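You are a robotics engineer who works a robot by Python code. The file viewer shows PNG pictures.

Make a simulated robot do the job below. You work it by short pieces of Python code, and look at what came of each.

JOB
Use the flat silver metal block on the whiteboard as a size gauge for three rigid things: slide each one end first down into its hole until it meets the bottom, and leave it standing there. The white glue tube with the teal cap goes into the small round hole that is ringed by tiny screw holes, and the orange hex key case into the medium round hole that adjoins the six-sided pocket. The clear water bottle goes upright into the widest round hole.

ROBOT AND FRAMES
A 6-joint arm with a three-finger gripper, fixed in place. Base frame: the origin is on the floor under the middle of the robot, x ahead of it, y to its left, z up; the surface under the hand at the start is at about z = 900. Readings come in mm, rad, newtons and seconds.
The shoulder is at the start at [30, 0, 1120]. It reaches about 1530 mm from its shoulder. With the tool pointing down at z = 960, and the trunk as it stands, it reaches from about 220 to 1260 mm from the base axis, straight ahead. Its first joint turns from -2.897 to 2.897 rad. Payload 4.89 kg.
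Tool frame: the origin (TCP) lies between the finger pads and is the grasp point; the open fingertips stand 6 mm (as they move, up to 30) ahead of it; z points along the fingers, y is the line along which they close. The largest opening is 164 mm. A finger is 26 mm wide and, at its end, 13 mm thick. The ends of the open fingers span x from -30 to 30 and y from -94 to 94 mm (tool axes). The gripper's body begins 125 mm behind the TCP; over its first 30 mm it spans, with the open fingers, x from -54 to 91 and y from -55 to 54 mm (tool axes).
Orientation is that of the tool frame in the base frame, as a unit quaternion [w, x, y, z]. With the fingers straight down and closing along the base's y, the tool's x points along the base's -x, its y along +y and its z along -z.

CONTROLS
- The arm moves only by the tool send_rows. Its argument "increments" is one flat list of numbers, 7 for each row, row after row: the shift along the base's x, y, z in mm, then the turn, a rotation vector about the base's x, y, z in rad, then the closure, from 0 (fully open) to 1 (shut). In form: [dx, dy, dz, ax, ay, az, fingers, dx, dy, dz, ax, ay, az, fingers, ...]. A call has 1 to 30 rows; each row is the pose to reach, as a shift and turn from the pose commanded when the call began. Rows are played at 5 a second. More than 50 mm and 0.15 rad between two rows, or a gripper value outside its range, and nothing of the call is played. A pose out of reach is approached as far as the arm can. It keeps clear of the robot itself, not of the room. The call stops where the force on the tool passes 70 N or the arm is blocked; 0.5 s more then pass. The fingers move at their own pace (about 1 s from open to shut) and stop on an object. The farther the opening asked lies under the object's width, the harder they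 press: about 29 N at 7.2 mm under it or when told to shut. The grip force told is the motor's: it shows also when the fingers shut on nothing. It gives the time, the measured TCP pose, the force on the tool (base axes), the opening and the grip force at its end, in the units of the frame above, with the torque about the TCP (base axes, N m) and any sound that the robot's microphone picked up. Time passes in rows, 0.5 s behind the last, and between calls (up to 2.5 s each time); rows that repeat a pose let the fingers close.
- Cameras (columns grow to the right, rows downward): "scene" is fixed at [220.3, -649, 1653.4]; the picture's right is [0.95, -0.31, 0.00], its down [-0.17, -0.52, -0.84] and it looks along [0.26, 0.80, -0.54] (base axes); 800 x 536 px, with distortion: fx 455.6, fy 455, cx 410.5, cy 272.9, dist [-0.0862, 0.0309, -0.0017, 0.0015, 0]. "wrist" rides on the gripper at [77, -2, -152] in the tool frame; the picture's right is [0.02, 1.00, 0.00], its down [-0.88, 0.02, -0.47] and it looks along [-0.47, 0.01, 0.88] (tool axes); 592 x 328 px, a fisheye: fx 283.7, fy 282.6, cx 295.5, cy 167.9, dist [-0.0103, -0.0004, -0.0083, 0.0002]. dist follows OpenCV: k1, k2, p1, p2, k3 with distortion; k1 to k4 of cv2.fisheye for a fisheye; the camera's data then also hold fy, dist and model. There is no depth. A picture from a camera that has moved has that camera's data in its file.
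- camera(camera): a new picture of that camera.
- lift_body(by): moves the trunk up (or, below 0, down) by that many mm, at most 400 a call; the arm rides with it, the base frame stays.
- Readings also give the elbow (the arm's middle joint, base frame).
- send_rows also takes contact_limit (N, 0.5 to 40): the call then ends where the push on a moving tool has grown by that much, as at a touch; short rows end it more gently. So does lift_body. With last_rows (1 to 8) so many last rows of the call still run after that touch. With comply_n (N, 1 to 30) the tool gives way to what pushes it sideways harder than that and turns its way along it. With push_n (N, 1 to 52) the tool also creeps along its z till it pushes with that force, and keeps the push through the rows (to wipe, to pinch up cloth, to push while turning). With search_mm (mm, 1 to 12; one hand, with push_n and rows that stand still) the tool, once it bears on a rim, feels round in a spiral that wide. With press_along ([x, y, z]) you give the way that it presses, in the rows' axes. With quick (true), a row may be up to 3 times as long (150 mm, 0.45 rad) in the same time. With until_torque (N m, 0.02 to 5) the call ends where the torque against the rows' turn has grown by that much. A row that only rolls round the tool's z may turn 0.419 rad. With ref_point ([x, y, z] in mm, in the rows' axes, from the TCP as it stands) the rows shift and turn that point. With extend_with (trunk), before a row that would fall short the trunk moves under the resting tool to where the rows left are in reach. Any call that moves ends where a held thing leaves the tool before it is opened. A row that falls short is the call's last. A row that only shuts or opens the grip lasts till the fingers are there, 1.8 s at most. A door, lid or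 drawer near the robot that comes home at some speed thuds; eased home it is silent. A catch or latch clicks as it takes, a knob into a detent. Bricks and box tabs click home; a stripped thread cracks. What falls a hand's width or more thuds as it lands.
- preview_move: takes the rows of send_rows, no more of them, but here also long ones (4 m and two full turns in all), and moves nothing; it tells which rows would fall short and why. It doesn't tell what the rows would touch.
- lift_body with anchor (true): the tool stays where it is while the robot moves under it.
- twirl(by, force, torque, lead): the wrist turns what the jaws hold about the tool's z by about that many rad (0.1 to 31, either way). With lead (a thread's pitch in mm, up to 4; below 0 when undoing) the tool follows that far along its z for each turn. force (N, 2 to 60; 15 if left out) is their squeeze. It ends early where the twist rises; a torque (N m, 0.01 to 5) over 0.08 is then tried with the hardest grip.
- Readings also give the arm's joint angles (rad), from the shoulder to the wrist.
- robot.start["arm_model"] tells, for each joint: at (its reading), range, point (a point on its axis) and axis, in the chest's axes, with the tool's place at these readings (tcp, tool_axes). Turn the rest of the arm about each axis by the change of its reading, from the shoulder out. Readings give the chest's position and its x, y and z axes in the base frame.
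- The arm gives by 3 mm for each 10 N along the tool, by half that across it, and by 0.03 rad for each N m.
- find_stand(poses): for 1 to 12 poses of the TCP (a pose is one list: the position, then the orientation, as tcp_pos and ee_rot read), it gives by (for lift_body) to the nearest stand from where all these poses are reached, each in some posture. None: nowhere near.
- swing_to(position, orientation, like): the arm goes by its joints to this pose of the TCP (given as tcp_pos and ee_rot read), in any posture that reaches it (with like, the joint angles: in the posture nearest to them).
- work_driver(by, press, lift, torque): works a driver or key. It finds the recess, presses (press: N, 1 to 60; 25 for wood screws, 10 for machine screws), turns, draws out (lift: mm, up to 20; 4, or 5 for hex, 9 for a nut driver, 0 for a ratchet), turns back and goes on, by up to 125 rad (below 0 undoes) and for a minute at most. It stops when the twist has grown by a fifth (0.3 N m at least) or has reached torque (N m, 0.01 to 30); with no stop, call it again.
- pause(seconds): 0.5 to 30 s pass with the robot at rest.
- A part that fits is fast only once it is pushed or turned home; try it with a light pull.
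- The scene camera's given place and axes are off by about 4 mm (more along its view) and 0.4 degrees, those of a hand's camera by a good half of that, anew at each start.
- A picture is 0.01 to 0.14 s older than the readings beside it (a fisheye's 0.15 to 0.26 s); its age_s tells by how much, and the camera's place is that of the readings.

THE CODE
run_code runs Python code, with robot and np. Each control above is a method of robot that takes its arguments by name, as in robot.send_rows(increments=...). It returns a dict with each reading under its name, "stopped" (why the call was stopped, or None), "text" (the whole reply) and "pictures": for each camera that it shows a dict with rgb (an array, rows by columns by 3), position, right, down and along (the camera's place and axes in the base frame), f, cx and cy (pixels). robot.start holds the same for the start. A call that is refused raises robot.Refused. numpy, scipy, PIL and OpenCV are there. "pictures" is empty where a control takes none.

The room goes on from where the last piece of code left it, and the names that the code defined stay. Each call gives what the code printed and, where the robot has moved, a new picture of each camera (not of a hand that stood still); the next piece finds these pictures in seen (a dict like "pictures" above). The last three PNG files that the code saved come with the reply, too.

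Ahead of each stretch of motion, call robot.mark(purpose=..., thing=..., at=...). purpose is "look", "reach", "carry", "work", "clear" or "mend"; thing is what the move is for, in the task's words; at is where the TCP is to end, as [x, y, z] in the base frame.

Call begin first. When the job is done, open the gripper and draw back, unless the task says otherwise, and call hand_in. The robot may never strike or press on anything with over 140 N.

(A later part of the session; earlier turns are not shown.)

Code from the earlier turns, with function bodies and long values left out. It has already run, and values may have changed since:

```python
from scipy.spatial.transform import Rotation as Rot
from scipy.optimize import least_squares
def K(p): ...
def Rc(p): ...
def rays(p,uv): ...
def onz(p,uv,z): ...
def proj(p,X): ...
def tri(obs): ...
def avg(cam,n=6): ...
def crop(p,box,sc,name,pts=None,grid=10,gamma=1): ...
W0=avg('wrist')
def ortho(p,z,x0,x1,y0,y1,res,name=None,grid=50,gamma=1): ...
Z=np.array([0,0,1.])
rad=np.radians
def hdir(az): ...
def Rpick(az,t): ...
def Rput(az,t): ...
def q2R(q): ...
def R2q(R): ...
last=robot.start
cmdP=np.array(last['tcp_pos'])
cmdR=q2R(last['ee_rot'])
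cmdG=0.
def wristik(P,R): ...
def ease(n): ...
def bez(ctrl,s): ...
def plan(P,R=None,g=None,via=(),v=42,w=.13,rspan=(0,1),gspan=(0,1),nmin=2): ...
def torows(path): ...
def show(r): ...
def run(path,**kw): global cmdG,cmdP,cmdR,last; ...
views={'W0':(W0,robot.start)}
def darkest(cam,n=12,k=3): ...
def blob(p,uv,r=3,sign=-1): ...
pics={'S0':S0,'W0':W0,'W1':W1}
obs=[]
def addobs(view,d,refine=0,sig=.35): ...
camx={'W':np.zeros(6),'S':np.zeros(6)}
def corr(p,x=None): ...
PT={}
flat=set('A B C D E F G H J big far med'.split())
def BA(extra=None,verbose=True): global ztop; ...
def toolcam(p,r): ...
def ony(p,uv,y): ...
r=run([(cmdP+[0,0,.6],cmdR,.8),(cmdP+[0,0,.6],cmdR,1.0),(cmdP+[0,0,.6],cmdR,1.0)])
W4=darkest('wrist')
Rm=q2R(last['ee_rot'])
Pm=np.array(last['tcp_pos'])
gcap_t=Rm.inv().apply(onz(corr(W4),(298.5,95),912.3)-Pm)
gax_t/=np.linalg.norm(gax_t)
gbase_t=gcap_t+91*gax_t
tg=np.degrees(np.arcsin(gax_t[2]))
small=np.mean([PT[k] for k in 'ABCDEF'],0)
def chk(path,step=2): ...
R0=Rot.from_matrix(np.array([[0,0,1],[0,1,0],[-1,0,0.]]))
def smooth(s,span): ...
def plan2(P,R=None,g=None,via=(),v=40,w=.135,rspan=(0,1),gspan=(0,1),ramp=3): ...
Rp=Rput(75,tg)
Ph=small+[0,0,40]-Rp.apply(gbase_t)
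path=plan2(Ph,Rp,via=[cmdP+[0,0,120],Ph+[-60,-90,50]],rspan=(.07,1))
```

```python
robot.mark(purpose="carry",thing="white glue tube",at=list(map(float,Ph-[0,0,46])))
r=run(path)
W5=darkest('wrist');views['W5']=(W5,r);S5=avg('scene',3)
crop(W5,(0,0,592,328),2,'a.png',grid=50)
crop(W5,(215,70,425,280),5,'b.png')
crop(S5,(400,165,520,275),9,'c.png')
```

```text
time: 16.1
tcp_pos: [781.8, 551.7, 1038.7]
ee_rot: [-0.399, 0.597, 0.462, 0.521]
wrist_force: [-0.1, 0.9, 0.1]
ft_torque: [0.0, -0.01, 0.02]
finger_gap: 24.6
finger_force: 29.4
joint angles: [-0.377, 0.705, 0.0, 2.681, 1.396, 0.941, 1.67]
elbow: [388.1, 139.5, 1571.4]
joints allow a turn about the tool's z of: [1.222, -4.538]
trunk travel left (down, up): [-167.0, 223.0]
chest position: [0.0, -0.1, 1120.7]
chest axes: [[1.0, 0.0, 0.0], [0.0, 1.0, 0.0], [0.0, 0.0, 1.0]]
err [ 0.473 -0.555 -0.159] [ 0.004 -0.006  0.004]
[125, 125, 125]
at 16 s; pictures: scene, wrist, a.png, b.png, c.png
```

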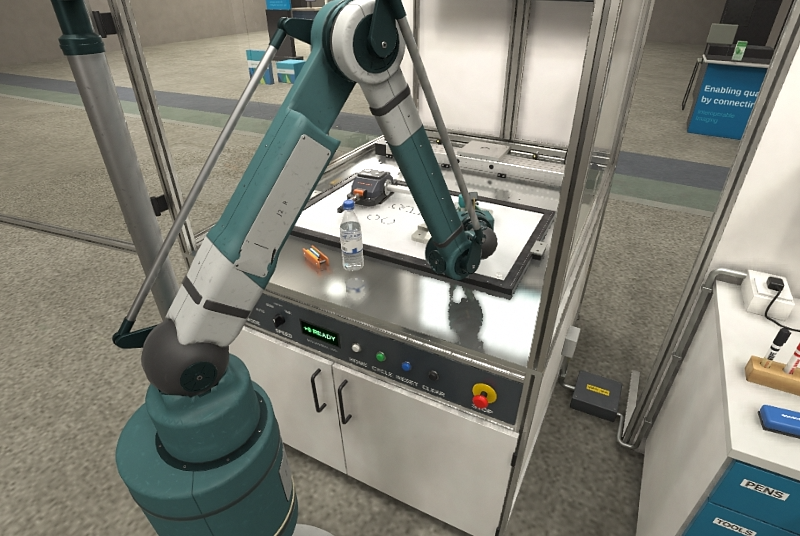

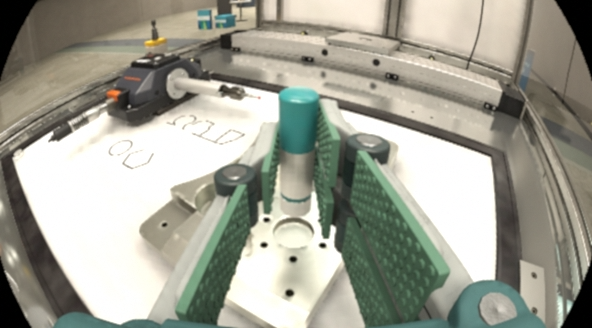

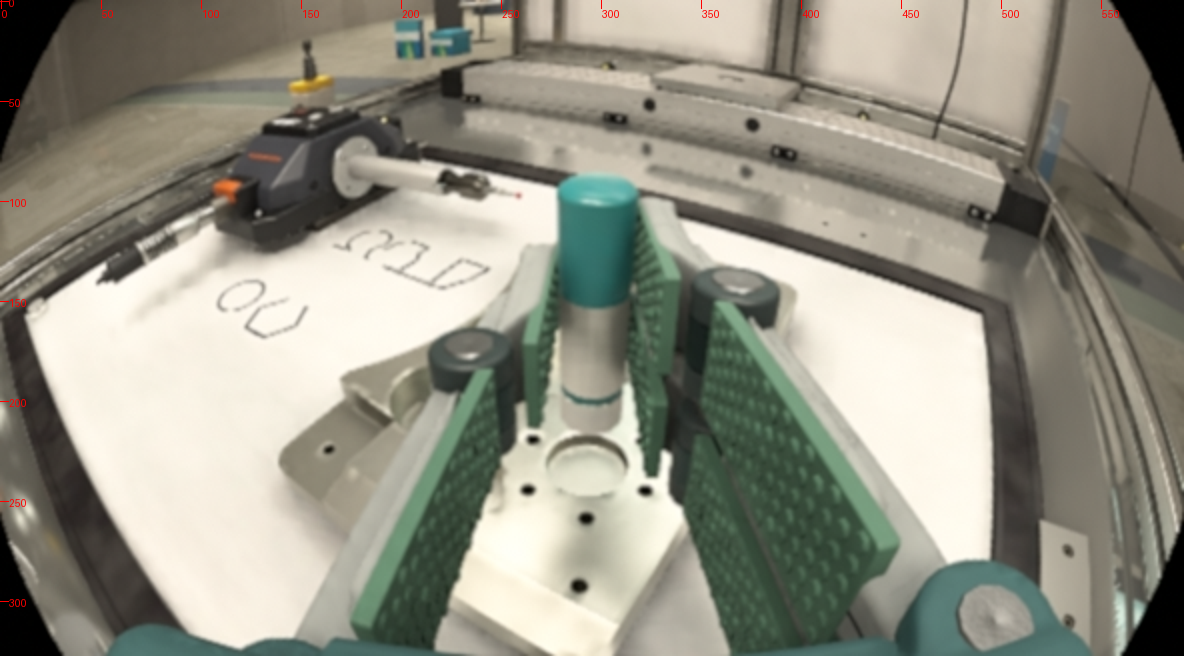

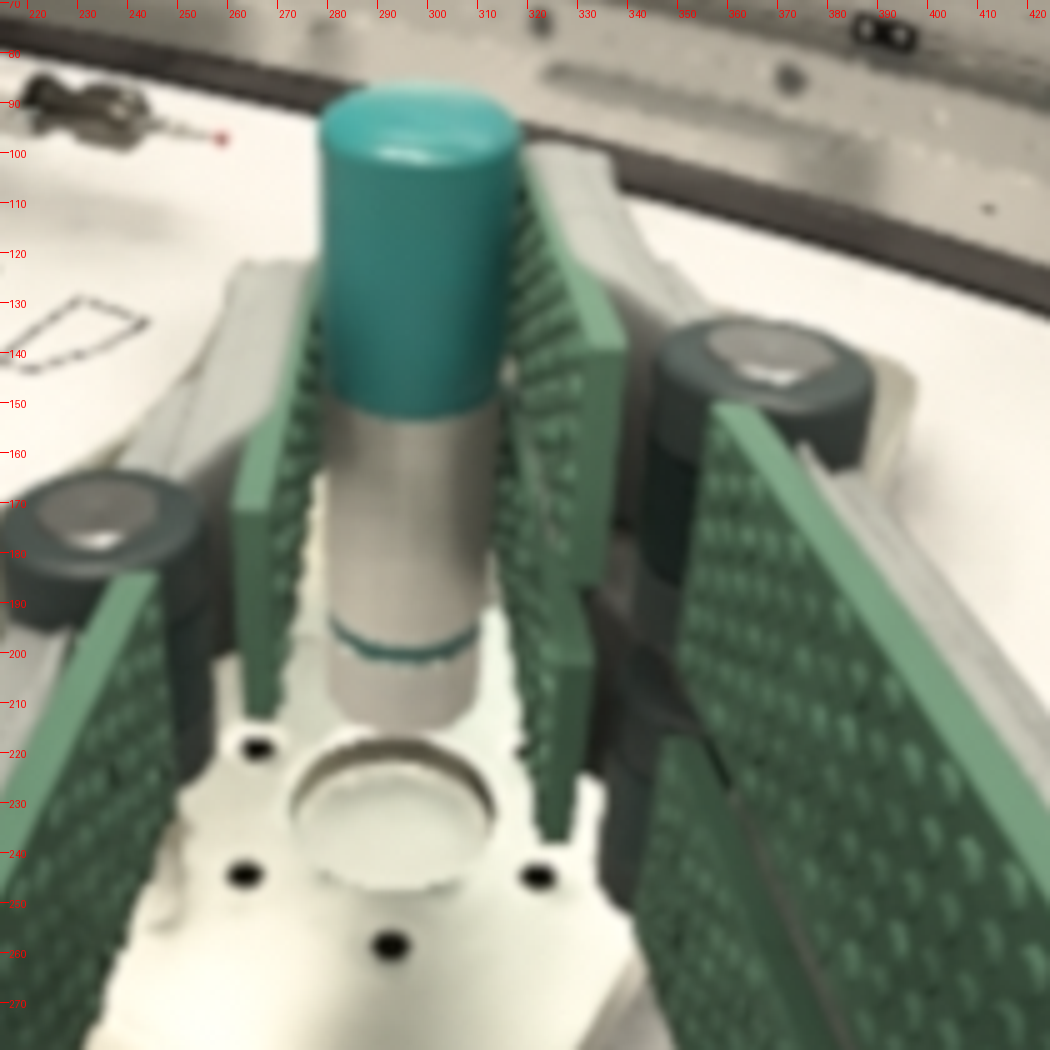

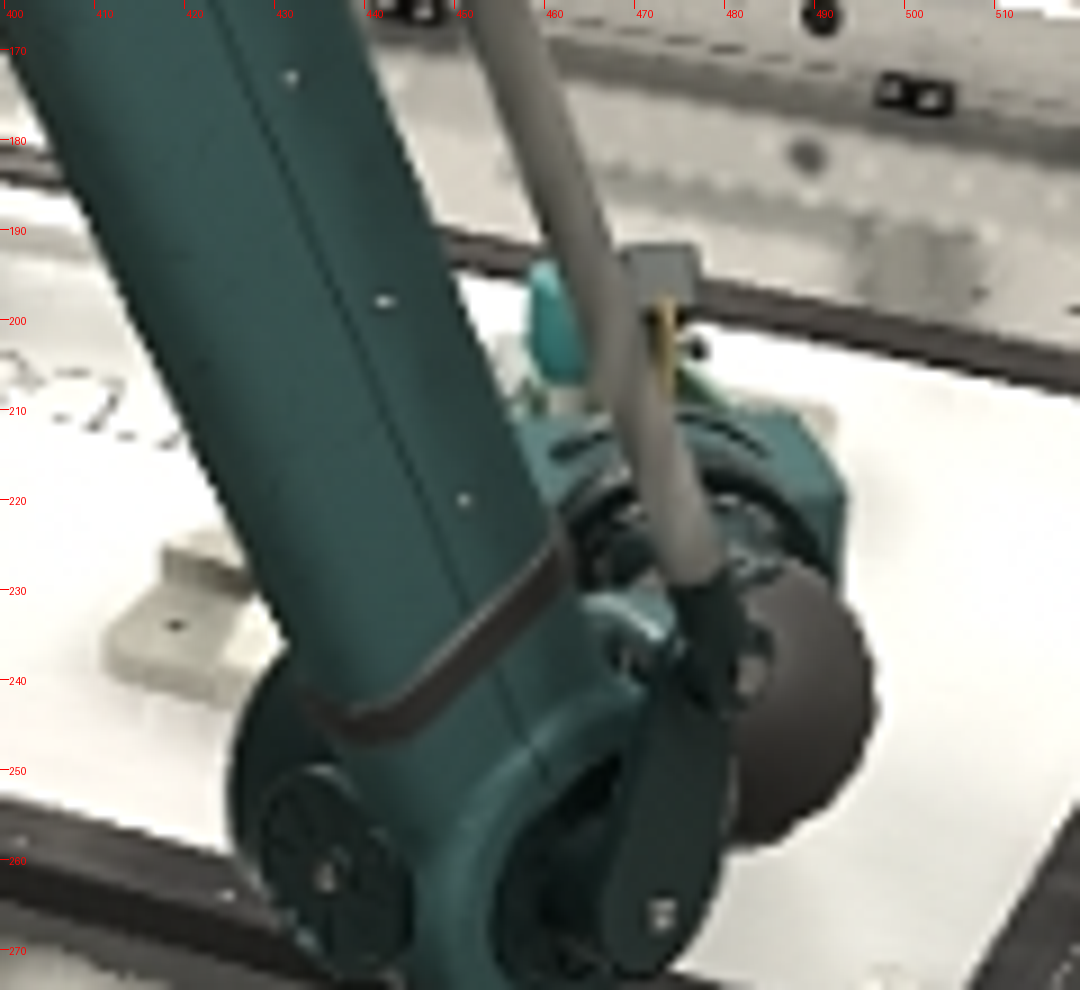

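```python
pics['W5']=W5
print(proj(corr(W5),[PT[k] for k in 'ABCFGI']))
addobs('W5',dict(A=(292.7,258.6),B=(263.5,244.3),C=(266,219.2),F=(322.2,244.7),G=(289,292.3),I=(164,224.3)),6)
addobs('W5',dict(k1=(324.5,51.7),k2=(376,62)),5,sig=.5)
addobs('S0',dict(k1=(457,160.8),k2=(490.8,166.5)),4,sig=.5)
addobs('W5',dict(ruby=(259,97.3)),sig=.5);addobs('S0',dict(ruby=(434.2,194.8)),sig=.5)
BA()
small=np.mean([PT[k] for k in 'ABCDEF'],0);print(small,(PT['C']+PT['F'])/2,PT['B']+PT['F']-PT['A'])
def circ(c,r,n=40,ax=Z):
    ax=np.array(ax)/np.linalg.norm(ax);u=np.cross(ax,[.3,.9,.1]);u/=np.linalg.norm(u);v=np.cross(ax,u);t=np.linspace(0,2*np.pi,n,endpoint=False)
    return np.array(c)+r*(np.outer(np.cos(t),u)+np.outer(np.sin(t),v))
c5=corr(W5);Rm=q2R(last['ee_rot']);Pm=np.array(last['tcp_pos'])
r4=views['W4'][1];gcap_t=q2R(r4['ee_rot']).inv().apply(onz(corr(W4),(298.5,95),912.3)-r4['tcp_pos']);gbase_t=gcap_t+91*gax_t
gb=Pm+Rm.apply(gbase_t);print(gbase_t,gb,Rm.apply(gax_t))
crop(W5,(250,170,340,270),10,'a.png',pts=proj(c5,np.r_[circ(small,17.5),circ(small-[0,0,6],17.5,20),circ(gb,12,24,Rm.apply(gax_t))]))
```

```text
[[293.681 260.346]
 [264.671 246.376]
 [267.183 221.061]
 [322.38  246.645]
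 [290.027 294.074]
 [165.039 225.476]]
W [0.088 0.532 0.226] [-0.345 -0.049  0.191] sd [0.711 0.849 1.641] [0.104 0.116 0.106]
S [-0.147  1.38   2.367] [-0.223 -0.187 -0.217] ztop 942.4133995959232 1.05545166138871
A [779.  545.8 942.5] [0.5 0.9 1.1] [('S0', 0.2), ('W0', 0.0), ('W1', 0.2), ('W5', 0.0)]
B [758.6 566.  942.5] [0.5 1.  1.1] [('S0', 0.2), ('W0', 0.2), ('W1', 0.1), ('W5', 0.1)]
C [766.3 594.6 942.5] [0.5 1.  1.1] [('S0', 0.1), ('W0', 0.2), ('W1', 0.1), ('W5', 0.0)]
D [794.9 602.3 942.4] [0.8 1.2 1.1] [('S0', 0.1), ('W0', 0.1), ('W1', 0.1)]
E [815.7 581.4 942.4] [0.9 1.2 1.1] [('S0', 0.2), ('W0', 0.5), ('W1', 0.2)]
F [807.2 553.8 942.4] [0.5 1.  1.1] [('S0', 0.1), ('W0', 0.0), ('W1', 0.4), ('W5', 0.1)]
G [768.3 515.3 942.4] [0.5 0.9 1.1] [('S0', 0.2), ('W0', 0.0), ('W1', 0.0), ('W5', 0.0)]
H [855.5 600.1 942.3] [0.9 1.3 1.1] [('S0', 0.1), ('W0', 0.2), ('W1', 0.3)]
I [662.  621.7 927.7] [0.8 0.9 1.2] [('S0', 0.1), ('W0', 0.1), ('W5', 0.1)]
J [946.  688.8 942.4] [1.6 2.3 1.1] [('S0', 0.2), ('W1', 0.2)]
big [800.5 655.3 942.4] [2.3 1.9 1.1] [('S0', 0.2), ('W0', 0.3)]
c3 [310.1 661.1 926.6] [1.4 1.2 1.8] [('S0', 0.3), ('W0', 0.1), ('W1', 0.2)]
c4 [280.6 650.8 926.4] [1.4 1.2 1.8] [('S0', 0.4), ('W0', 0.3), ('W1', 0.2)]
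cap [ 419.1  541.8 1113.9] [1.3 0.9 1.3] [('S0', 0.3), ('W0', 0.3), ('W1', 0.4)]
far [820.5 729.4 942.4] [1.7 2.  1.1] [('S0', 0.1), ('W0', 0.4), ('W1', 0.3)]
gcap [547.9 194.8 910.3] [1.5 1.7 3.7] [('S0', 0.0), ('W1', 0.0)]
k1 [1053.6 1229.5  937.2] [10.7 25.9  7.7] [('W5', 0.1), ('S0', 0.1)]
k2 [1176.3 1124.   933.8] [14.7 24.6  8.3] [('W5', 0.1), ('S0', 0.2)]
pin [328.4 570.7 914.3] [1.4 1.2 1.7] [('S0', 0.4), ('W0', 0.7), ('W1', 1.0)]
ruby [798.8 846.3 958.4] [1.9 9.1 4. ] [('W5', 0.0), ('S0', 0.0)]
s1 [309.3 563.4 915.5] [1.4 1.2 1.5] [('S0', 0.3), ('W0', 0.1), ('W1', 0.2)]
s2 [280.7 639.5 913.5] [1.6 1.2 3.1] [('S0', 0.1), ('W0', 0.0)]
[786.947 573.992 942.43 ] [786.735 574.204 942.403] [786.752 573.931 942.373]
[-54.143   0.233  30.156] [788.001 573.158 980.89 ] [ 0.006  0.004 -1.   ]
at 16 s; pictures: a.png
```

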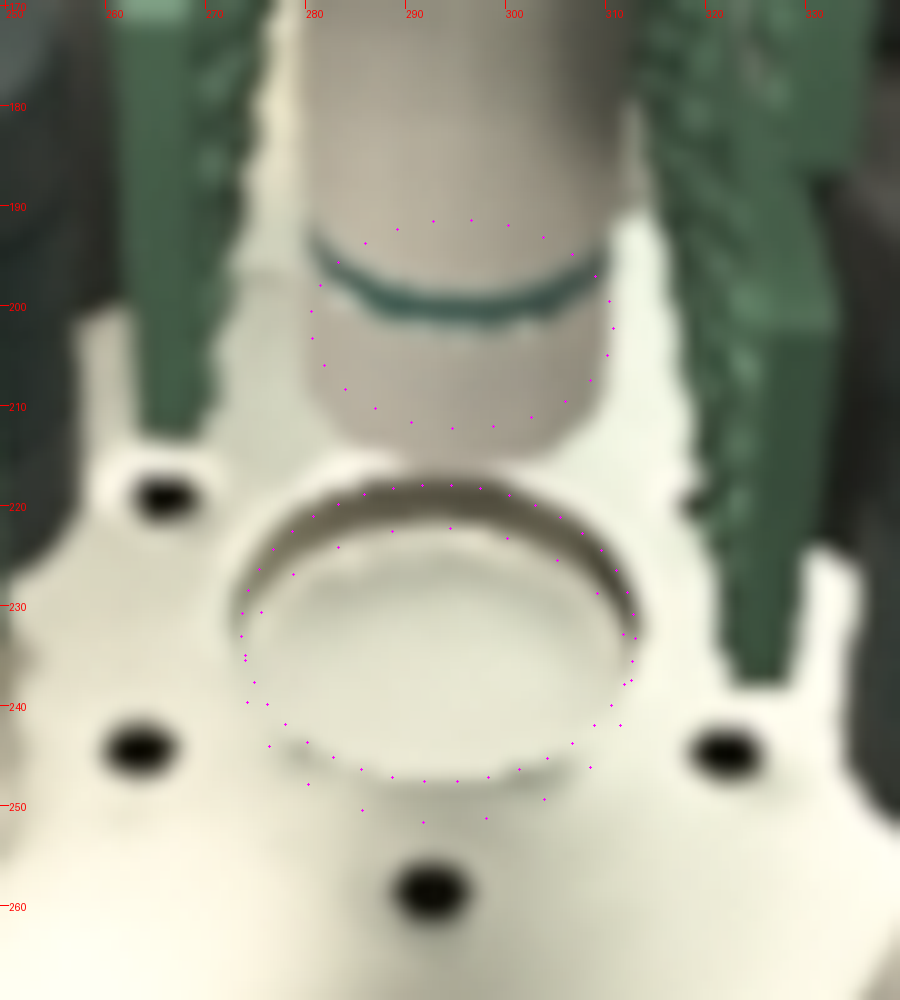

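```python
gbase_t=gcap_t+95.5*gax_t
def aim(pt_t,ax_t,target):
    "command pose that puts tool point pt_t at target with ax_t straight down, from the measured pose"
    Rm=q2R(last['ee_rot']);Pm=np.array(last['tcp_pos']);a=Rm.apply(ax_t);dR=Rot.from_rotvec(np.cross(a,-Z))
    Pw=np.array(target)-(dR*Rm).apply(pt_t);return cmdP+Pw-Pm,dR*cmdR
def where(pt_t,ax_t):
    Rm=q2R(last['ee_rot']);return np.array(last['tcp_pos'])+Rm.apply(pt_t),Rm.apply(ax_t)
small=np.array([786.8,574.0,942.4])
P,R=aim(gbase_t,gax_t,small+[0,0,5]);r=run(plan(P,R,v=12));print(where(gbase_t,gax_t))
P0=cmdP.copy();r=run([(P0-[0,0,2.*(i+1)],cmdR,1.) for i in range(12)],contact_limit=4);print(where(gbase_t,gax_t))
W6=darkest('wrist');views['W6']=(W6,r)
crop(W6,(240,80,360,250),6,'a.png')
```

```text
time: 17.4
tcp_pos: [781.0, 552.7, 1009.4]
ee_rot: [-0.397, 0.602, 0.461, 0.517]
wrist_force: [-0.2, -0.2, -1.2]
ft_torque: [0.0, 0.01, 0.0]
finger_gap: 24.6
finger_force: 28.6
joint angles: [-0.379, 0.75, 0.0, 2.723, 1.388, 0.939, 1.681]
elbow: [406.0, 150.4, 1554.5]
joints allow a turn about the tool's z of: [1.222, -4.538]
trunk travel left (down, up): [-167.0, 223.0]
chest position: [0.0, -0.1, 1120.7]
chest axes: [[1.0, 0.0, 0.0], [0.0, 1.0, 0.0], [0.0, 0.0, 1.0]]
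err [ 0.51  -0.642 -0.598] [-0.001 -0.004 -0.001]
(array([786.771, 573.585, 946.845]), array([-0.003, -0.005, -1.   ]))
time: 19.5
tcp_pos: [780.4, 552.3, 997.5]
ee_rot: [-0.398, 0.601, 0.461, 0.518]
wrist_force: [0.7, 0.5, 1.6]
ft_torque: [0.06, 0.0, 0.02]
finger_gap: 24.6
finger_force: 29.1
joint angles: [-0.379, 0.771, 0.0, 2.742, 1.389, 0.937, 1.681]
elbow: [415.7, 152.5, 1548.0]
joints allow a turn about the tool's z of: [1.222, -4.538]
trunk travel left (down, up): [-167.0, 223.0]
chest position: [-0.1, -0.1, 1120.6]
chest axes: [[1.0, 0.0, 0.0001], [0.0, 1.0, 0.0], [-0.0001, 0.0, 1.0]]
stopped in row 8: the force on the tool changed by as much as was asked; the commanded pose now lies on the row's line, as far along as the tool got
err [0. 0. 0.] [0. 0. 0.]
(array([786.229, 573.374, 935.014]), array([-0.001, -0.002, -1.   ]))
at 20 s; pictures: scene, wrist, a.png
```

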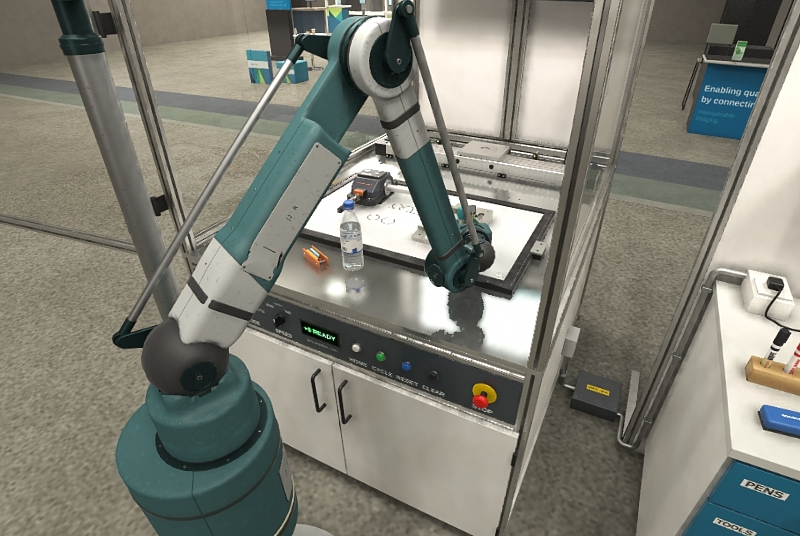

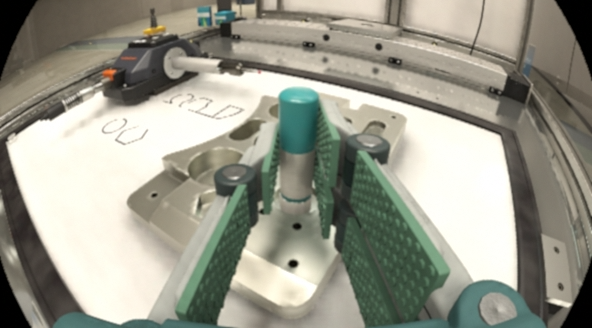

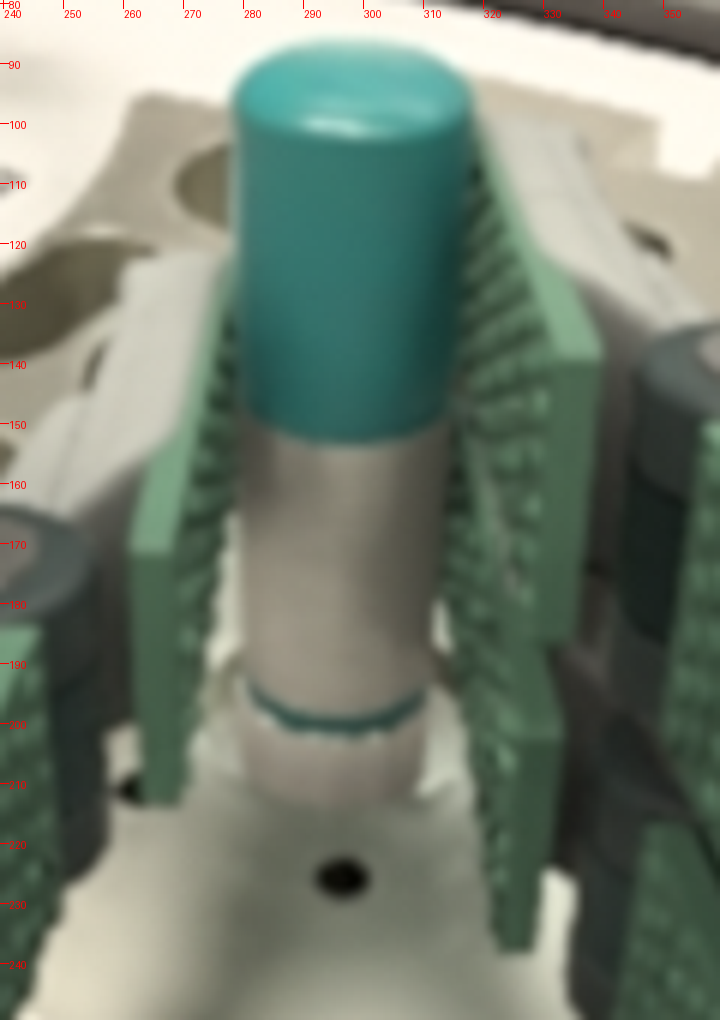

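```python
h=hdir(75);Pc=cmdP-60*h+[0,0,75]
robot.mark(purpose="clear",thing="white glue tube",at=list(map(float,Pc)))
r=run([(cmdP,cmdR,.82),(cmdP,cmdR,.62)])
r=run(plan(Pc,g=.58,via=[cmdP-45*h+[0,0,15]],v=25))
W7=darkest('wrist');views['W7']=(W7,r)
crop(W7,(140,110,420,328),4,'a.png')
crop(W6,(120,90,290,240),6,'b.png')
```

```text
time: 21.3
tcp_pos: [782.2, 553.4, 997.0]
ee_rot: [-0.398, 0.601, 0.461, 0.518]
wrist_force: [0.1, -0.4, -0.2]
mean force: [-0.01, 0.28, 0.41]
ft_torque: [0.02, -0.03, -0.03]
finger_gap: 62.5
finger_force: 0.1
joint angles: [-0.38, 0.771, 0.0, 2.74, 1.388, 0.937, 1.681]
elbow: [413.0, 152.2, 1543.9]
joints allow a turn about the tool's z of: [1.222, -4.538]
trunk travel left (down, up): [-167.0, 223.0]
chest position: [0.0, -0.1, 1120.6]
chest axes: [[1.0, 0.0, 0.0], [0.0, 1.0, 0.0], [0.0, 0.0, 1.0]]
err [ 1.8  1.1 -0.5] [0. 0. 0.]
time: 23.1
tcp_pos: [766.4, 495.4, 1072.2]
ee_rot: [-0.397, 0.602, 0.461, 0.517]
wrist_force: [0.4, 0.2, 0.6]
ft_torque: [-0.03, 0.01, -0.03]
finger_gap: 67.7
finger_force: 0.0
joint angles: [-0.311, 0.614, 0.0, 2.665, 1.391, 1.004, 1.669]
elbow: [356.3, 104.5, 1601.6]
joints allow a turn about the tool's z of: [1.222, -4.538]
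trunk travel left (down, up): [-167.0, 223.0]
chest position: [0.0, -0.2, 1120.6]
chest axes: [[1.0, 0.0, 0.0], [0.0, 1.0, 0.0001], [0.0, -0.0001, 1.0]]
err [ 1.529  1.056 -0.3  ] [-0.003  0.001 -0.001]
at 23 s; pictures: scene, wrist, a.png, b.png
```

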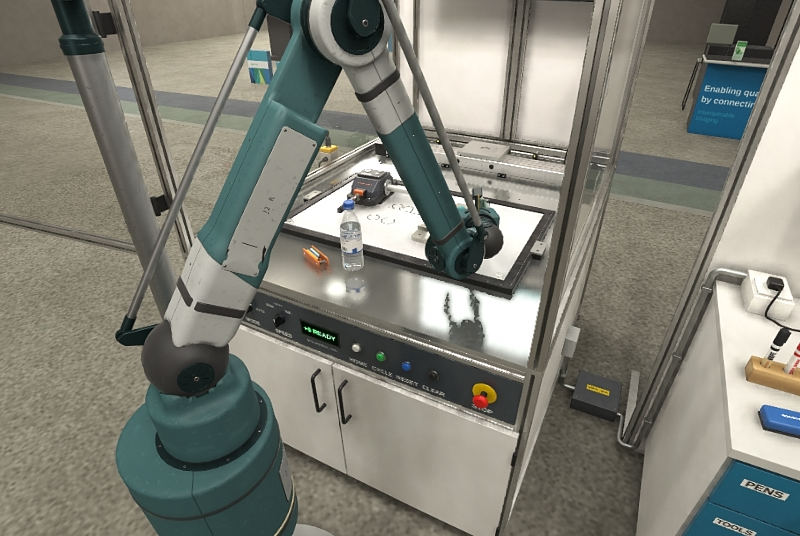

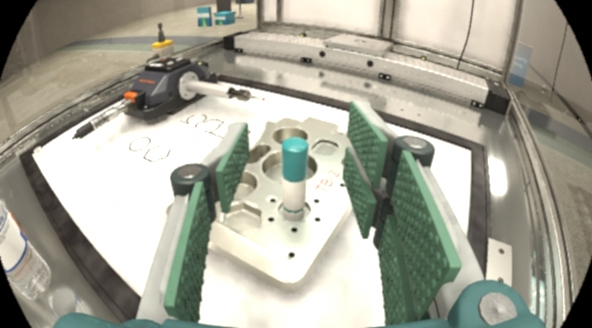

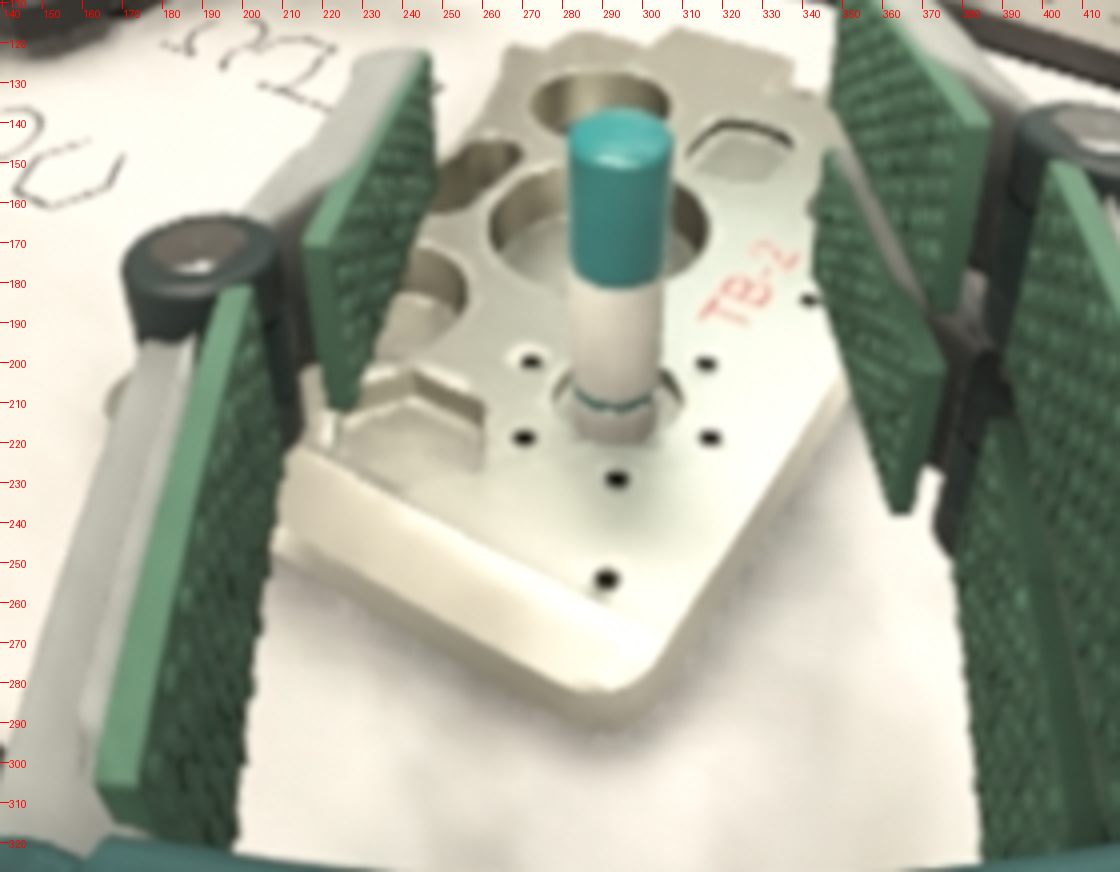

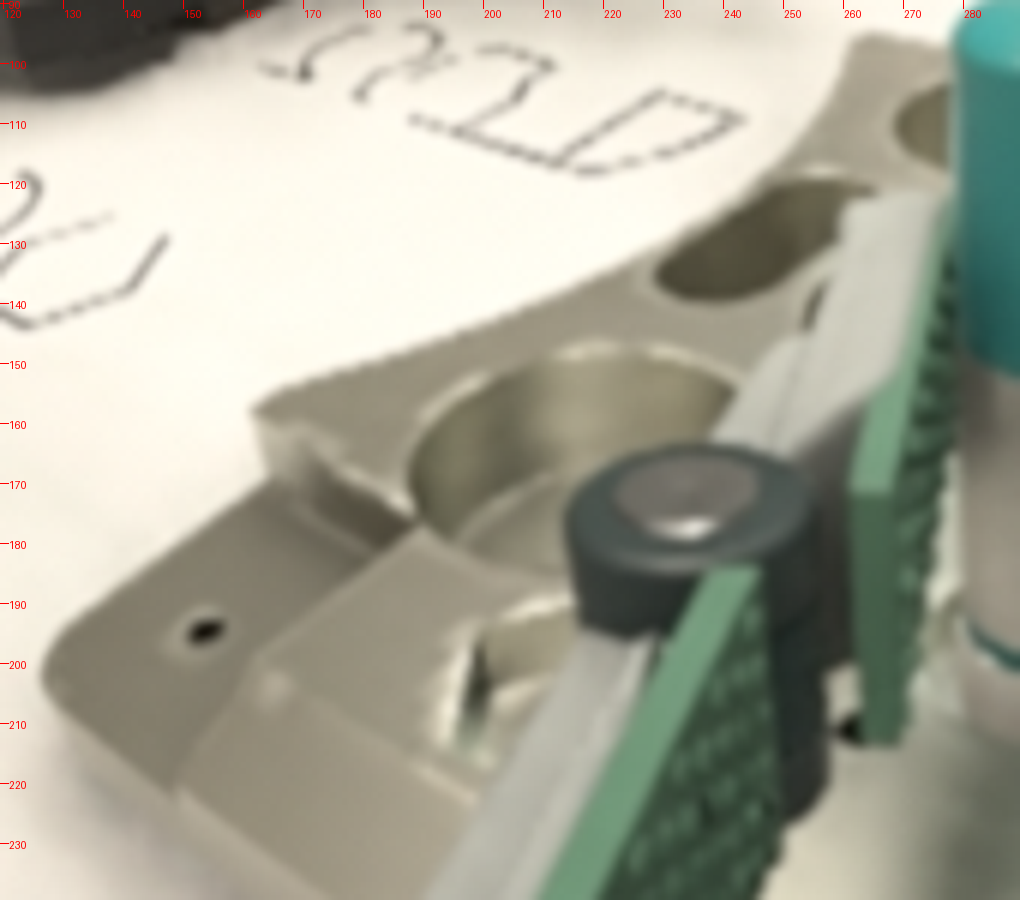

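```python
pics['W6']=W6;pics['W7']=W7
addobs('W6',dict(A=(296.4,225.7),G=(293,263.7),I=(153.6,194.6)),6)
addobs('W7',dict(A=(293.8,229.2),B=(270.6,218.8),C=(272.4,199.8),E=(316,200.2),F=(317,218.8),G=(291,254.2)),5)
BA()
ortho(corr(W7),ztop,680,940,500,780,.28,'a.png',20)
ortho(corr(W6),ztop,670,780,570,680,.14,'b.png',10)
ortho(corr(W0),ztop,670,860,540,720,.2,'c.png',10)
```

```text
W [-0.2    1.892  7.255] [-0.49   0.069  0.119] sd [0.607 0.956 2.646] [0.09  0.095 0.111]
S [ 0.369 -0.789 14.874] [-0.294 -0.13  -0.37 ] ztop 941.1567485474949 1.3537192285705844
A [780.3 547.7 941.2] [0.6 1.1 1.4] [('S0', 0.2), ('W0', 0.1), ('W1', 0.1), ('W5', 0.9), ('W6', 0.6), ('W7', 0.4)]
B [759.8 567.3 941.2] [0.7 1.1 1.4] [('S0', 0.2), ('W0', 0.2), ('W1', 0.1), ('W5', 0.4), ('W7', 0.6)]
C [767.4 595.6 941.1] [0.6 1.1 1.4] [('S0', 0.1), ('W0', 0.3), ('W1', 0.1), ('W5', 0.7), ('W7', 0.5)]
D [796.  603.9 941.2] [0.9 1.2 1.4] [('S0', 0.1), ('W0', 0.1), ('W1', 0.1)]
E [816.1 583.4 941.2] [0.6 1.2 1.4] [('S0', 0.3), ('W0', 0.4), ('W1', 0.3), ('W7', 0.2)]
F [807.6 555.3 941.1] [0.5 1.2 1.4] [('S0', 0.2), ('W0', 0.2), ('W1', 0.3), ('W5', 0.6), ('W7', 0.7)]
G [769.9 517.9 941.2] [0.6 1.2 1.4] [('S0', 0.1), ('W0', 0.1), ('W1', 0.3), ('W5', 1.1), ('W6', 1.2), ('W7', 0.3)]
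H [856.2 601.9 941. ] [0.9 1.4 1.4] [('S0', 0.1), ('W0', 0.2), ('W1', 0.4)]
I [665.5 623.2 925.1] [1.1 1.  1.6] [('S0', 0.4), ('W0', 0.0), ('W5', 0.8), ('W6', 0.8)]
J [946.1 690.4 941.2] [1.6 2.4 1.4] [('S0', 0.2), ('W1', 0.2)]
big [801.6 656.5 941.1] [2.3 1.9 1.4] [('S0', 0.2), ('W0', 0.3)]
c3 [314.4 661.3 924.7] [1.8 1.2 2.1] [('S0', 0.3), ('W0', 0.1), ('W1', 0.3)]
c4 [285.2 651.1 924.4] [1.8 1.1 2.1] [('S0', 0.4), ('W0', 0.2), ('W1', 0.1)]
cap [ 422.6  543.  1110.6] [1.6 1.  1.8] [('S0', 0.2), ('W0', 0.5), ('W1', 0.5)]
far [821.2 730.3 941.1] [1.7 1.9 1.4] [('S0', 0.0), ('W0', 0.3), ('W1', 0.2)]
gcap [551.2 198.4 909.7] [1.8 2.  3.8] [('S0', 0.1), ('W1', 0.0)]
k1 [1063.  1251.5  925.6] [10.8 26.1  7.8] [('W5', 0.1), ('S0', 0.2)]
k2 [1186.6 1142.1  923.3] [14.3 23.9  8.1] [('W5', 0.0), ('S0', 0.1)]
pin [332.8 571.7 912.3] [1.8 1.2 1.9] [('S0', 0.3), ('W0', 0.7), ('W1', 1.0)]
ruby [800.3 847.8 953.5] [1.8 9.  4.2] [('W5', 0.2), ('S0', 0.5)]
s1 [313.8 564.4 913.5] [1.8 1.2 1.8] [('S0', 0.3), ('W0', 0.1), ('W1', 0.2)]
s2 [285.3 639.9 911.3] [2.  1.2 3.2] [('S0', 0.1), ('W0', 0.0)]
at 23 s; pictures: a.png, b.png, c.png
```

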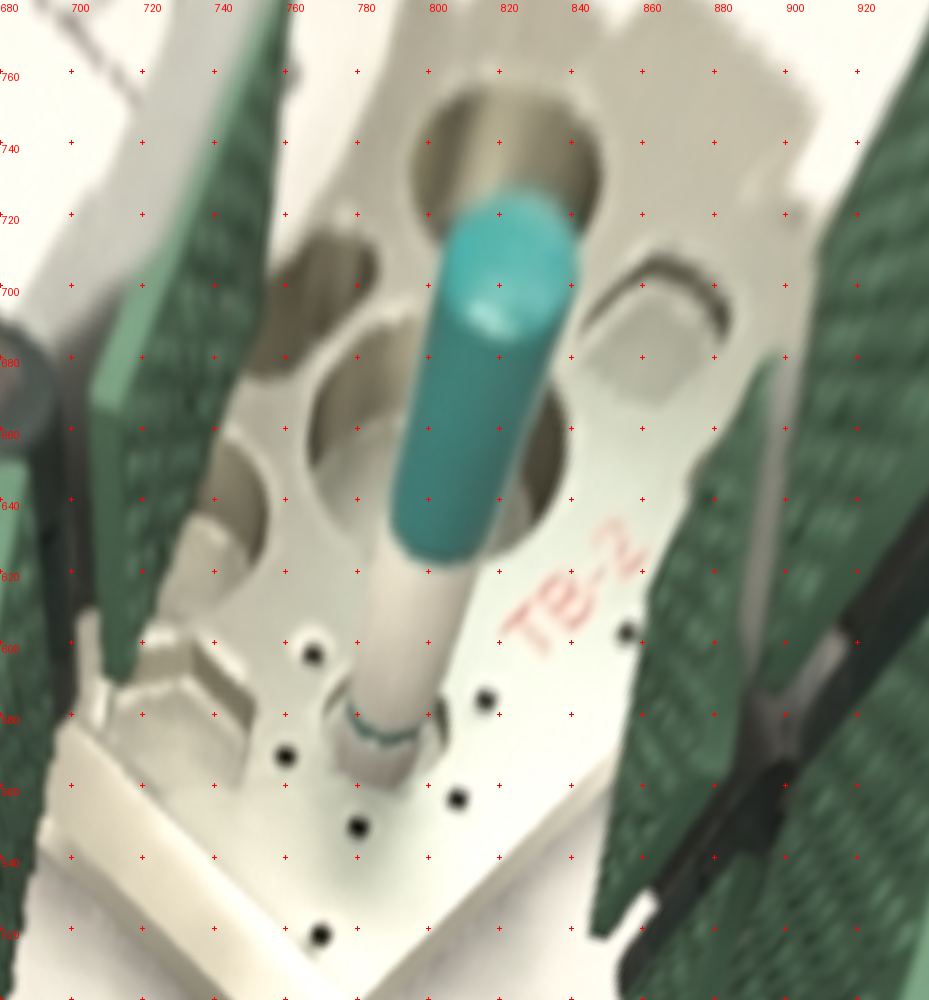

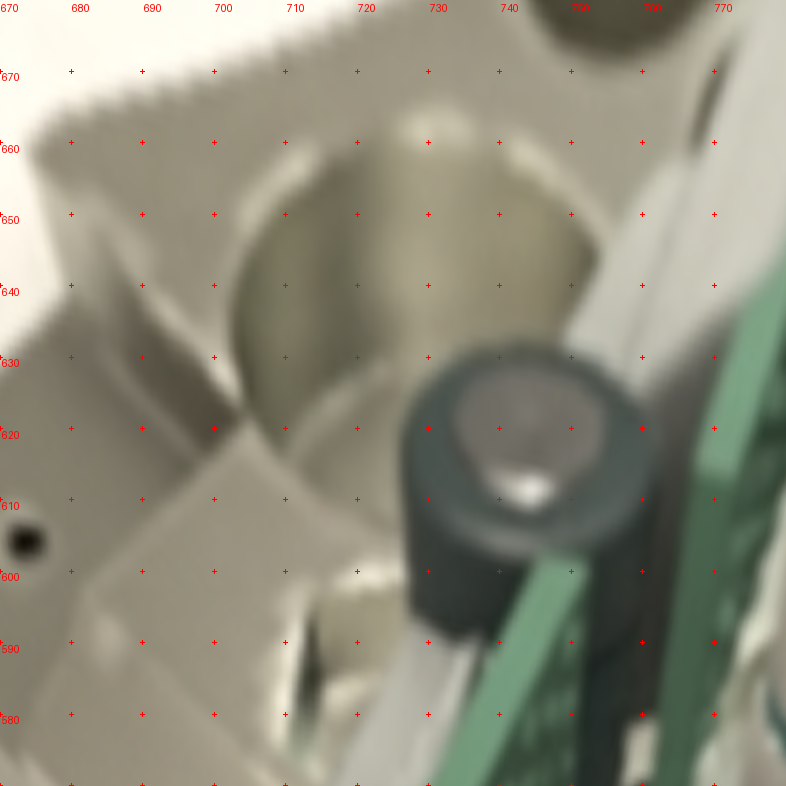

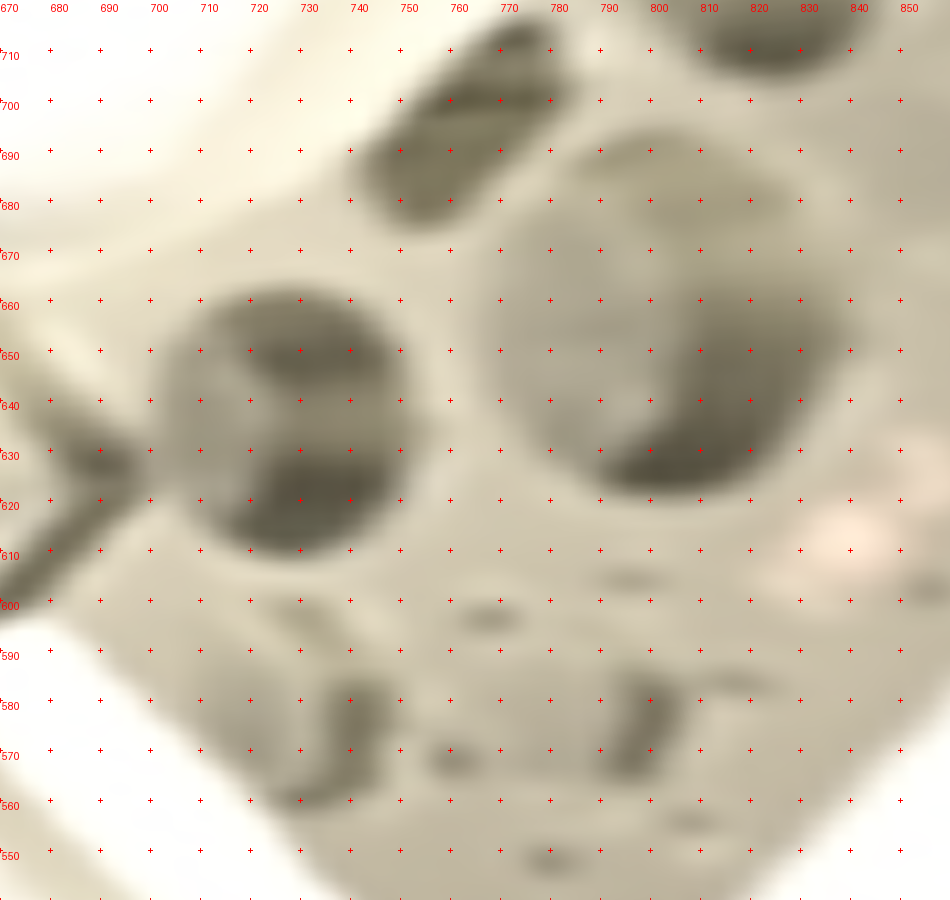

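```python
vx={}
def BA(verbose=True):
    global ztop
    names=sorted({o[1] for o in obs});names=[n for n in names if sum(o[1]==n for o in obs)>1]
    X0=np.array([tri([(pics[o[0]],o[2]) for o in obs if o[1]==n])[0] for n in names]);N=len(names)
    oo=[o for o in obs if o[1] in names];wv=[k for k in pics if k[0]=='W']
    grp={k:([names.index(o[1]) for o in oo if o[0]==k],np.array([o[2] for o in oo if o[0]==k]),np.array([o[3] for o in oo if o[0]==k])) for k in pics}
    def f(x):
        X=x[13:13+3*N].reshape(-1,3);V=x[13+3*N:].reshape(-1,6);r=[]
        for k,(idx,uv,sg) in grp.items():
            c=corr(pics[k],x[:6]+V[wv.index(k)] if k[0]=='W' else x[6:12]);r.append(((proj(c,X[idx])-uv)/sg[:,None]).ravel())
        r+=[x[:3]/2,x[3:6]/rad(.25),x[6:9]/np.array([4,4,7]),x[9:12]/rad(.4),np.array([(X[i,2]-x[12])/.3 for i,n in enumerate(names) if n in flat]),(V/np.r_[[.6]*3,[rad(.12)]*3]).ravel()]
        return np.concatenate(r)
    s=least_squares(f,np.r_[np.zeros(12),941,X0.ravel(),np.zeros(6*len(wv))],x_scale='jac');x=s.x
    sd=np.sqrt(np.diag(np.linalg.inv(s.jac.T@s.jac)))
    camx['W']=x[:6];camx['S']=x[6:12];ztop=x[12]
    print('W',x[:3],np.degrees(x[3:6]),'sd',sd[:3],np.degrees(sd[3:6]));print('S',x[6:9],np.degrees(x[9:12]),'ztop',x[12],sd[12],'cost',s.cost)
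    for k,v in zip(wv,x[13+3*N:].reshape(-1,6)): vx[k]=x[:6]+v;print(k,v[:3].round(1),np.degrees(v[3:]).round(2))
    for i,n in enumerate(names): PT[n]=x[13+3*i:16+3*i]
    if verbose: print({n:PT[n].round(1).tolist() for n in names})
BA()
def cv(k): return corr(pics[k],vx[k]) if k in vx else corr(pics[k])
def fitc(P):
    s=least_squares(lambda x:np.hypot(P[:,0]-x[0],P[:,1]-x[1])-x[2],[P[:,0].mean(),P[:,1].mean(),30]);return s.x,s.fun.round(1)
print('med',fitc(np.r_[onz(cv('W6'),[(187.3,169),(191,160),(200,153),(210,149.5),(232,150),(241,154),(190,177),(197,182)],ztop),onz(cv('W7'),[(256.3,183),(252.5,175),(246,171.7),(252.5,191)],ztop)]))
print('big',fitc(onz(cv('W7'),[(261.5,166),(266,158),(273,154),(280,152),(309,156.5),(317,166.5),(313,175),(307,179),(265,174)],ztop)))
obst={'bottle':([420,542],[(z,34) for z in range(900,1050,15)]+[(1065,26),(1085,18),(1100,16)]),'glue':([787,574],[(z,13) for z in range(940,1020,10)])}
def body(P,R,g,held=()):
    w,az,e=wristik(P,R);rv=np.array([np.cos(az),np.sin(az),0]);lv=np.cross(Z,rv);f=w-100*rv;gap=164*(1-g) if g<1 else 35
    pts=[(w,50)]+[(f+lv*t,58) for t in(-40,0,40)]
    sh=np.array([30,0,1120.]);d=f-sh;L=np.linalg.norm(d);a=(593**2-548**2+L*L)/2/L;u=d/L;el=sh+a*u+np.sqrt(593**2-a*a)*np.cross(u,lv)
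    pts+=[(f+(el-f)*t,62) for t in np.linspace(0,1,10)]
    T=[((x,y,z),25) for x in(-35,35) for y in(-35,35) for z in(-145,-185,-225)]+[((80,0,-155),28)]+[((x,s*(gap/2+12),z),16) for x in(-17,17) for s in(-1,1) for z in(15,-15)]+[((x,s*(gap/2+18),z),18) for x in(-17,17) for s in(-1,1) for z in(-50,-90)]+list(held)
    return pts+[(P+R.apply(p),r) for p,r in T]
def clear(path,held=(),which=None):
    for k,(xy,zs) in obst.items():
        if which and k not in which: continue
        print(k,[int(min(np.linalg.norm(p-np.r_[xy,z])-r-ro for p,r in body(P,R,g,held) for z,ro in zs)) for P,R,g in path])
print(np.degrees(np.arctan2(*(PT['s1']-PT['s2'])[1::-1])))
Rh=Rpick(-70,20);Phx=np.array([298,646,1020.])
path=plan2(Phx,Rh,.55,via=[(720,580,1260),(360,800,1260)],rspan=(0.0,.9),v=44)
chk(path);clear(path)
```

```text
W [-0.402  1.117 -0.188] [-0.339 -0.021  0.155] sd [0.987 1.081 1.753] [0.124 0.128 0.154]
S [-0.188  1.26   3.036] [-0.199 -0.172 -0.256] ztop 943.6298510832492 1.6092024782267091 cost 11.992346167543793
W0 [-0.1 -0.  -0.2] [-0.02 -0.04  0.01]
W1 [0.  0.1 0.1] [-0.03 -0.01 -0.01]
W5 [ 0.2 -0.5  0.2] [0.08 0.04 0.  ]
W6 [-0.4  0.3 -0.2] [-0.03 -0.04  0.03]
W7 [0.2 0.3 0. ] [-0.08  0.04  0.  ]
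{'A': [778.9, 545.2, 943.7], 'B': [758.6, 565.4, 943.7], 'C': [766.3, 594.0, 943.7], 'D': [794.8, 601.8, 943.7], 'E': [815.2, 581.1, 943.7], 'F': [807.1, 553.3, 943.6], 'G': [768.4, 515.0, 943.7], 'H': [855.3, 599.6, 943.5], 'I': [662.4, 621.1, 928.5], 'J': [945.8, 688.6, 943.7], 'big': [800.4, 654.7, 943.6], 'c3': [310.4, 660.4, 927.4], 'c4': [281.0, 650.1, 927.2], 'cap': [419.5, 541.2, 1114.7], 'far': [820.3, 728.8, 943.6], 'gcap': [548.5, 194.8, 911.2], 'k1': [1053.2, 1227.4, 939.2], 'k2': [1174.1, 1119.6, 936.7], 'pin': [328.8, 570.0, 915.1], 'ruby': [799.1, 846.6, 959.0], 's1': [309.7, 562.8, 916.4], 's2': [281.1, 638.8, 914.3]}
med (array([725.559, 633.436,  27.553]), array([-0.5, -0. ,  0.5,  0.2, -0.8, -0.1, -0.2,  0.4,  0.2,  0.4,  0. ,
       -0.1]))
big (array([800.901, 653.643,  36.153]), array([ 0.7,  0.6, -0.1, -0.6, -0.5,  1.1,  0.1, -0.7, -0.6]))
-69.37269485954027
23
[ 764.  497. 1078.] [ 693.  212. 1126.] [1.38 1.02 1.67] 0.58 wall 196
[ 752.  513. 1108.] [ 712.  229. 1184.] [1.28 1.12 1.71] 0.58 wall 194
[ 719.  546. 1150.] [ 728.  276. 1274.] [1.12 1.26 1.76] 0.58 wall 215
[ 675.  581. 1181.] [ 723.  342. 1351.] [0.94 1.36 1.82] 0.57 wall 266
[ 621.  616. 1200.] [ 696.  422. 1412.] [0.76 1.43 1.89] 0.57 wall 342
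[ 562.  649. 1207.] [ 648.  510. 1455.] [0.58 1.5  1.98] 0.57 wall 437
[ 499.  676. 1202.] [ 581.  597. 1476.] [0.39 1.56 2.09] 0.56 wall 547
[ 437.  694. 1182.] [ 497.  677. 1473.] [0.2  1.64 2.2 ] 0.56 wall 662
[ 380.  699. 1148.] [ 404.  739. 1441.] [0.01 1.73 2.32] 0.56 wall 772
[ 334.  687. 1099.] [ 312.  773. 1383.] [-0.18  1.82  2.42] 0.55 wall 861
[ 305.  660. 1043.] [ 270.  755. 1322.] [-0.22  1.85  2.45] 0.55 wall 878
[ 298.  646. 1020.] [ 263.  741. 1299.] [-0.22  1.85  2.46] 0.55 wall 873
[ 298.  646. 1020.] [ 263.  741. 1299.] [-0.22  1.85  2.46] 0.55 wall 873
bottle [242, 240, 238, 231, 218, 203, 186, 168, 152, 138, 126, 117, 112, 110, 111, 114, 119, 116, 105, 90, 80, 74, 72]
glue [65, 64, 67, 76, 91, 110, 131, 155, 180, 205, 231, 257, 282, 306, 328, 349, 366, 381, 393, 403, 408, 411, 412]
at 23 s; pictures: none, as the robot has not moved
```

```python
robot.mark(purpose="reach",thing="orange hex key case",at=[302,627,940])
r=run(path)
W8=darkest('wrist');views['W8']=(W8,r);pics['W8']=W8
crop(W8,(0,0,592,328),2,'a.png',grid=50)
crop(W8,(235,50,365,200),7,'b.png')
```

```text
time: 27.1
tcp_pos: [387.8, 699.5, 1150.7]
ee_rot: [-0.007, 0.572, 0.817, -0.075]
wrist_force: [0.6, -0.5, -0.2]
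ft_torque: [0.06, 0.03, 0.0]
finger_gap: 70.7
finger_force: 0.1
joint angles: [-1.087, 0.396, 0.0, 1.99, 0.03, 1.717, 2.313]
elbow: [133.6, 201.5, 1667.6]
out of reach, approached as far as the arm can: row 17 (row 17: the arm would meet the robot's body; short by 6.0 mm and 0.017 rad)
joints allow a turn about the tool's z of: [0.698, -5.236]
trunk travel left (down, up): [-167.0, 223.0]
chest position: [0.0, -0.2, 1120.7]
chest axes: [[1.0, 0.0002, -0.0001], [-0.0002, 1.0, 0.0001], [0.0001, -0.0001, 1.0]]
err [ 89.8  53.5 130.7] [ 0.213  0.215 -0.023]
at 27 s; pictures: scene, wrist, a.png, b.png
```

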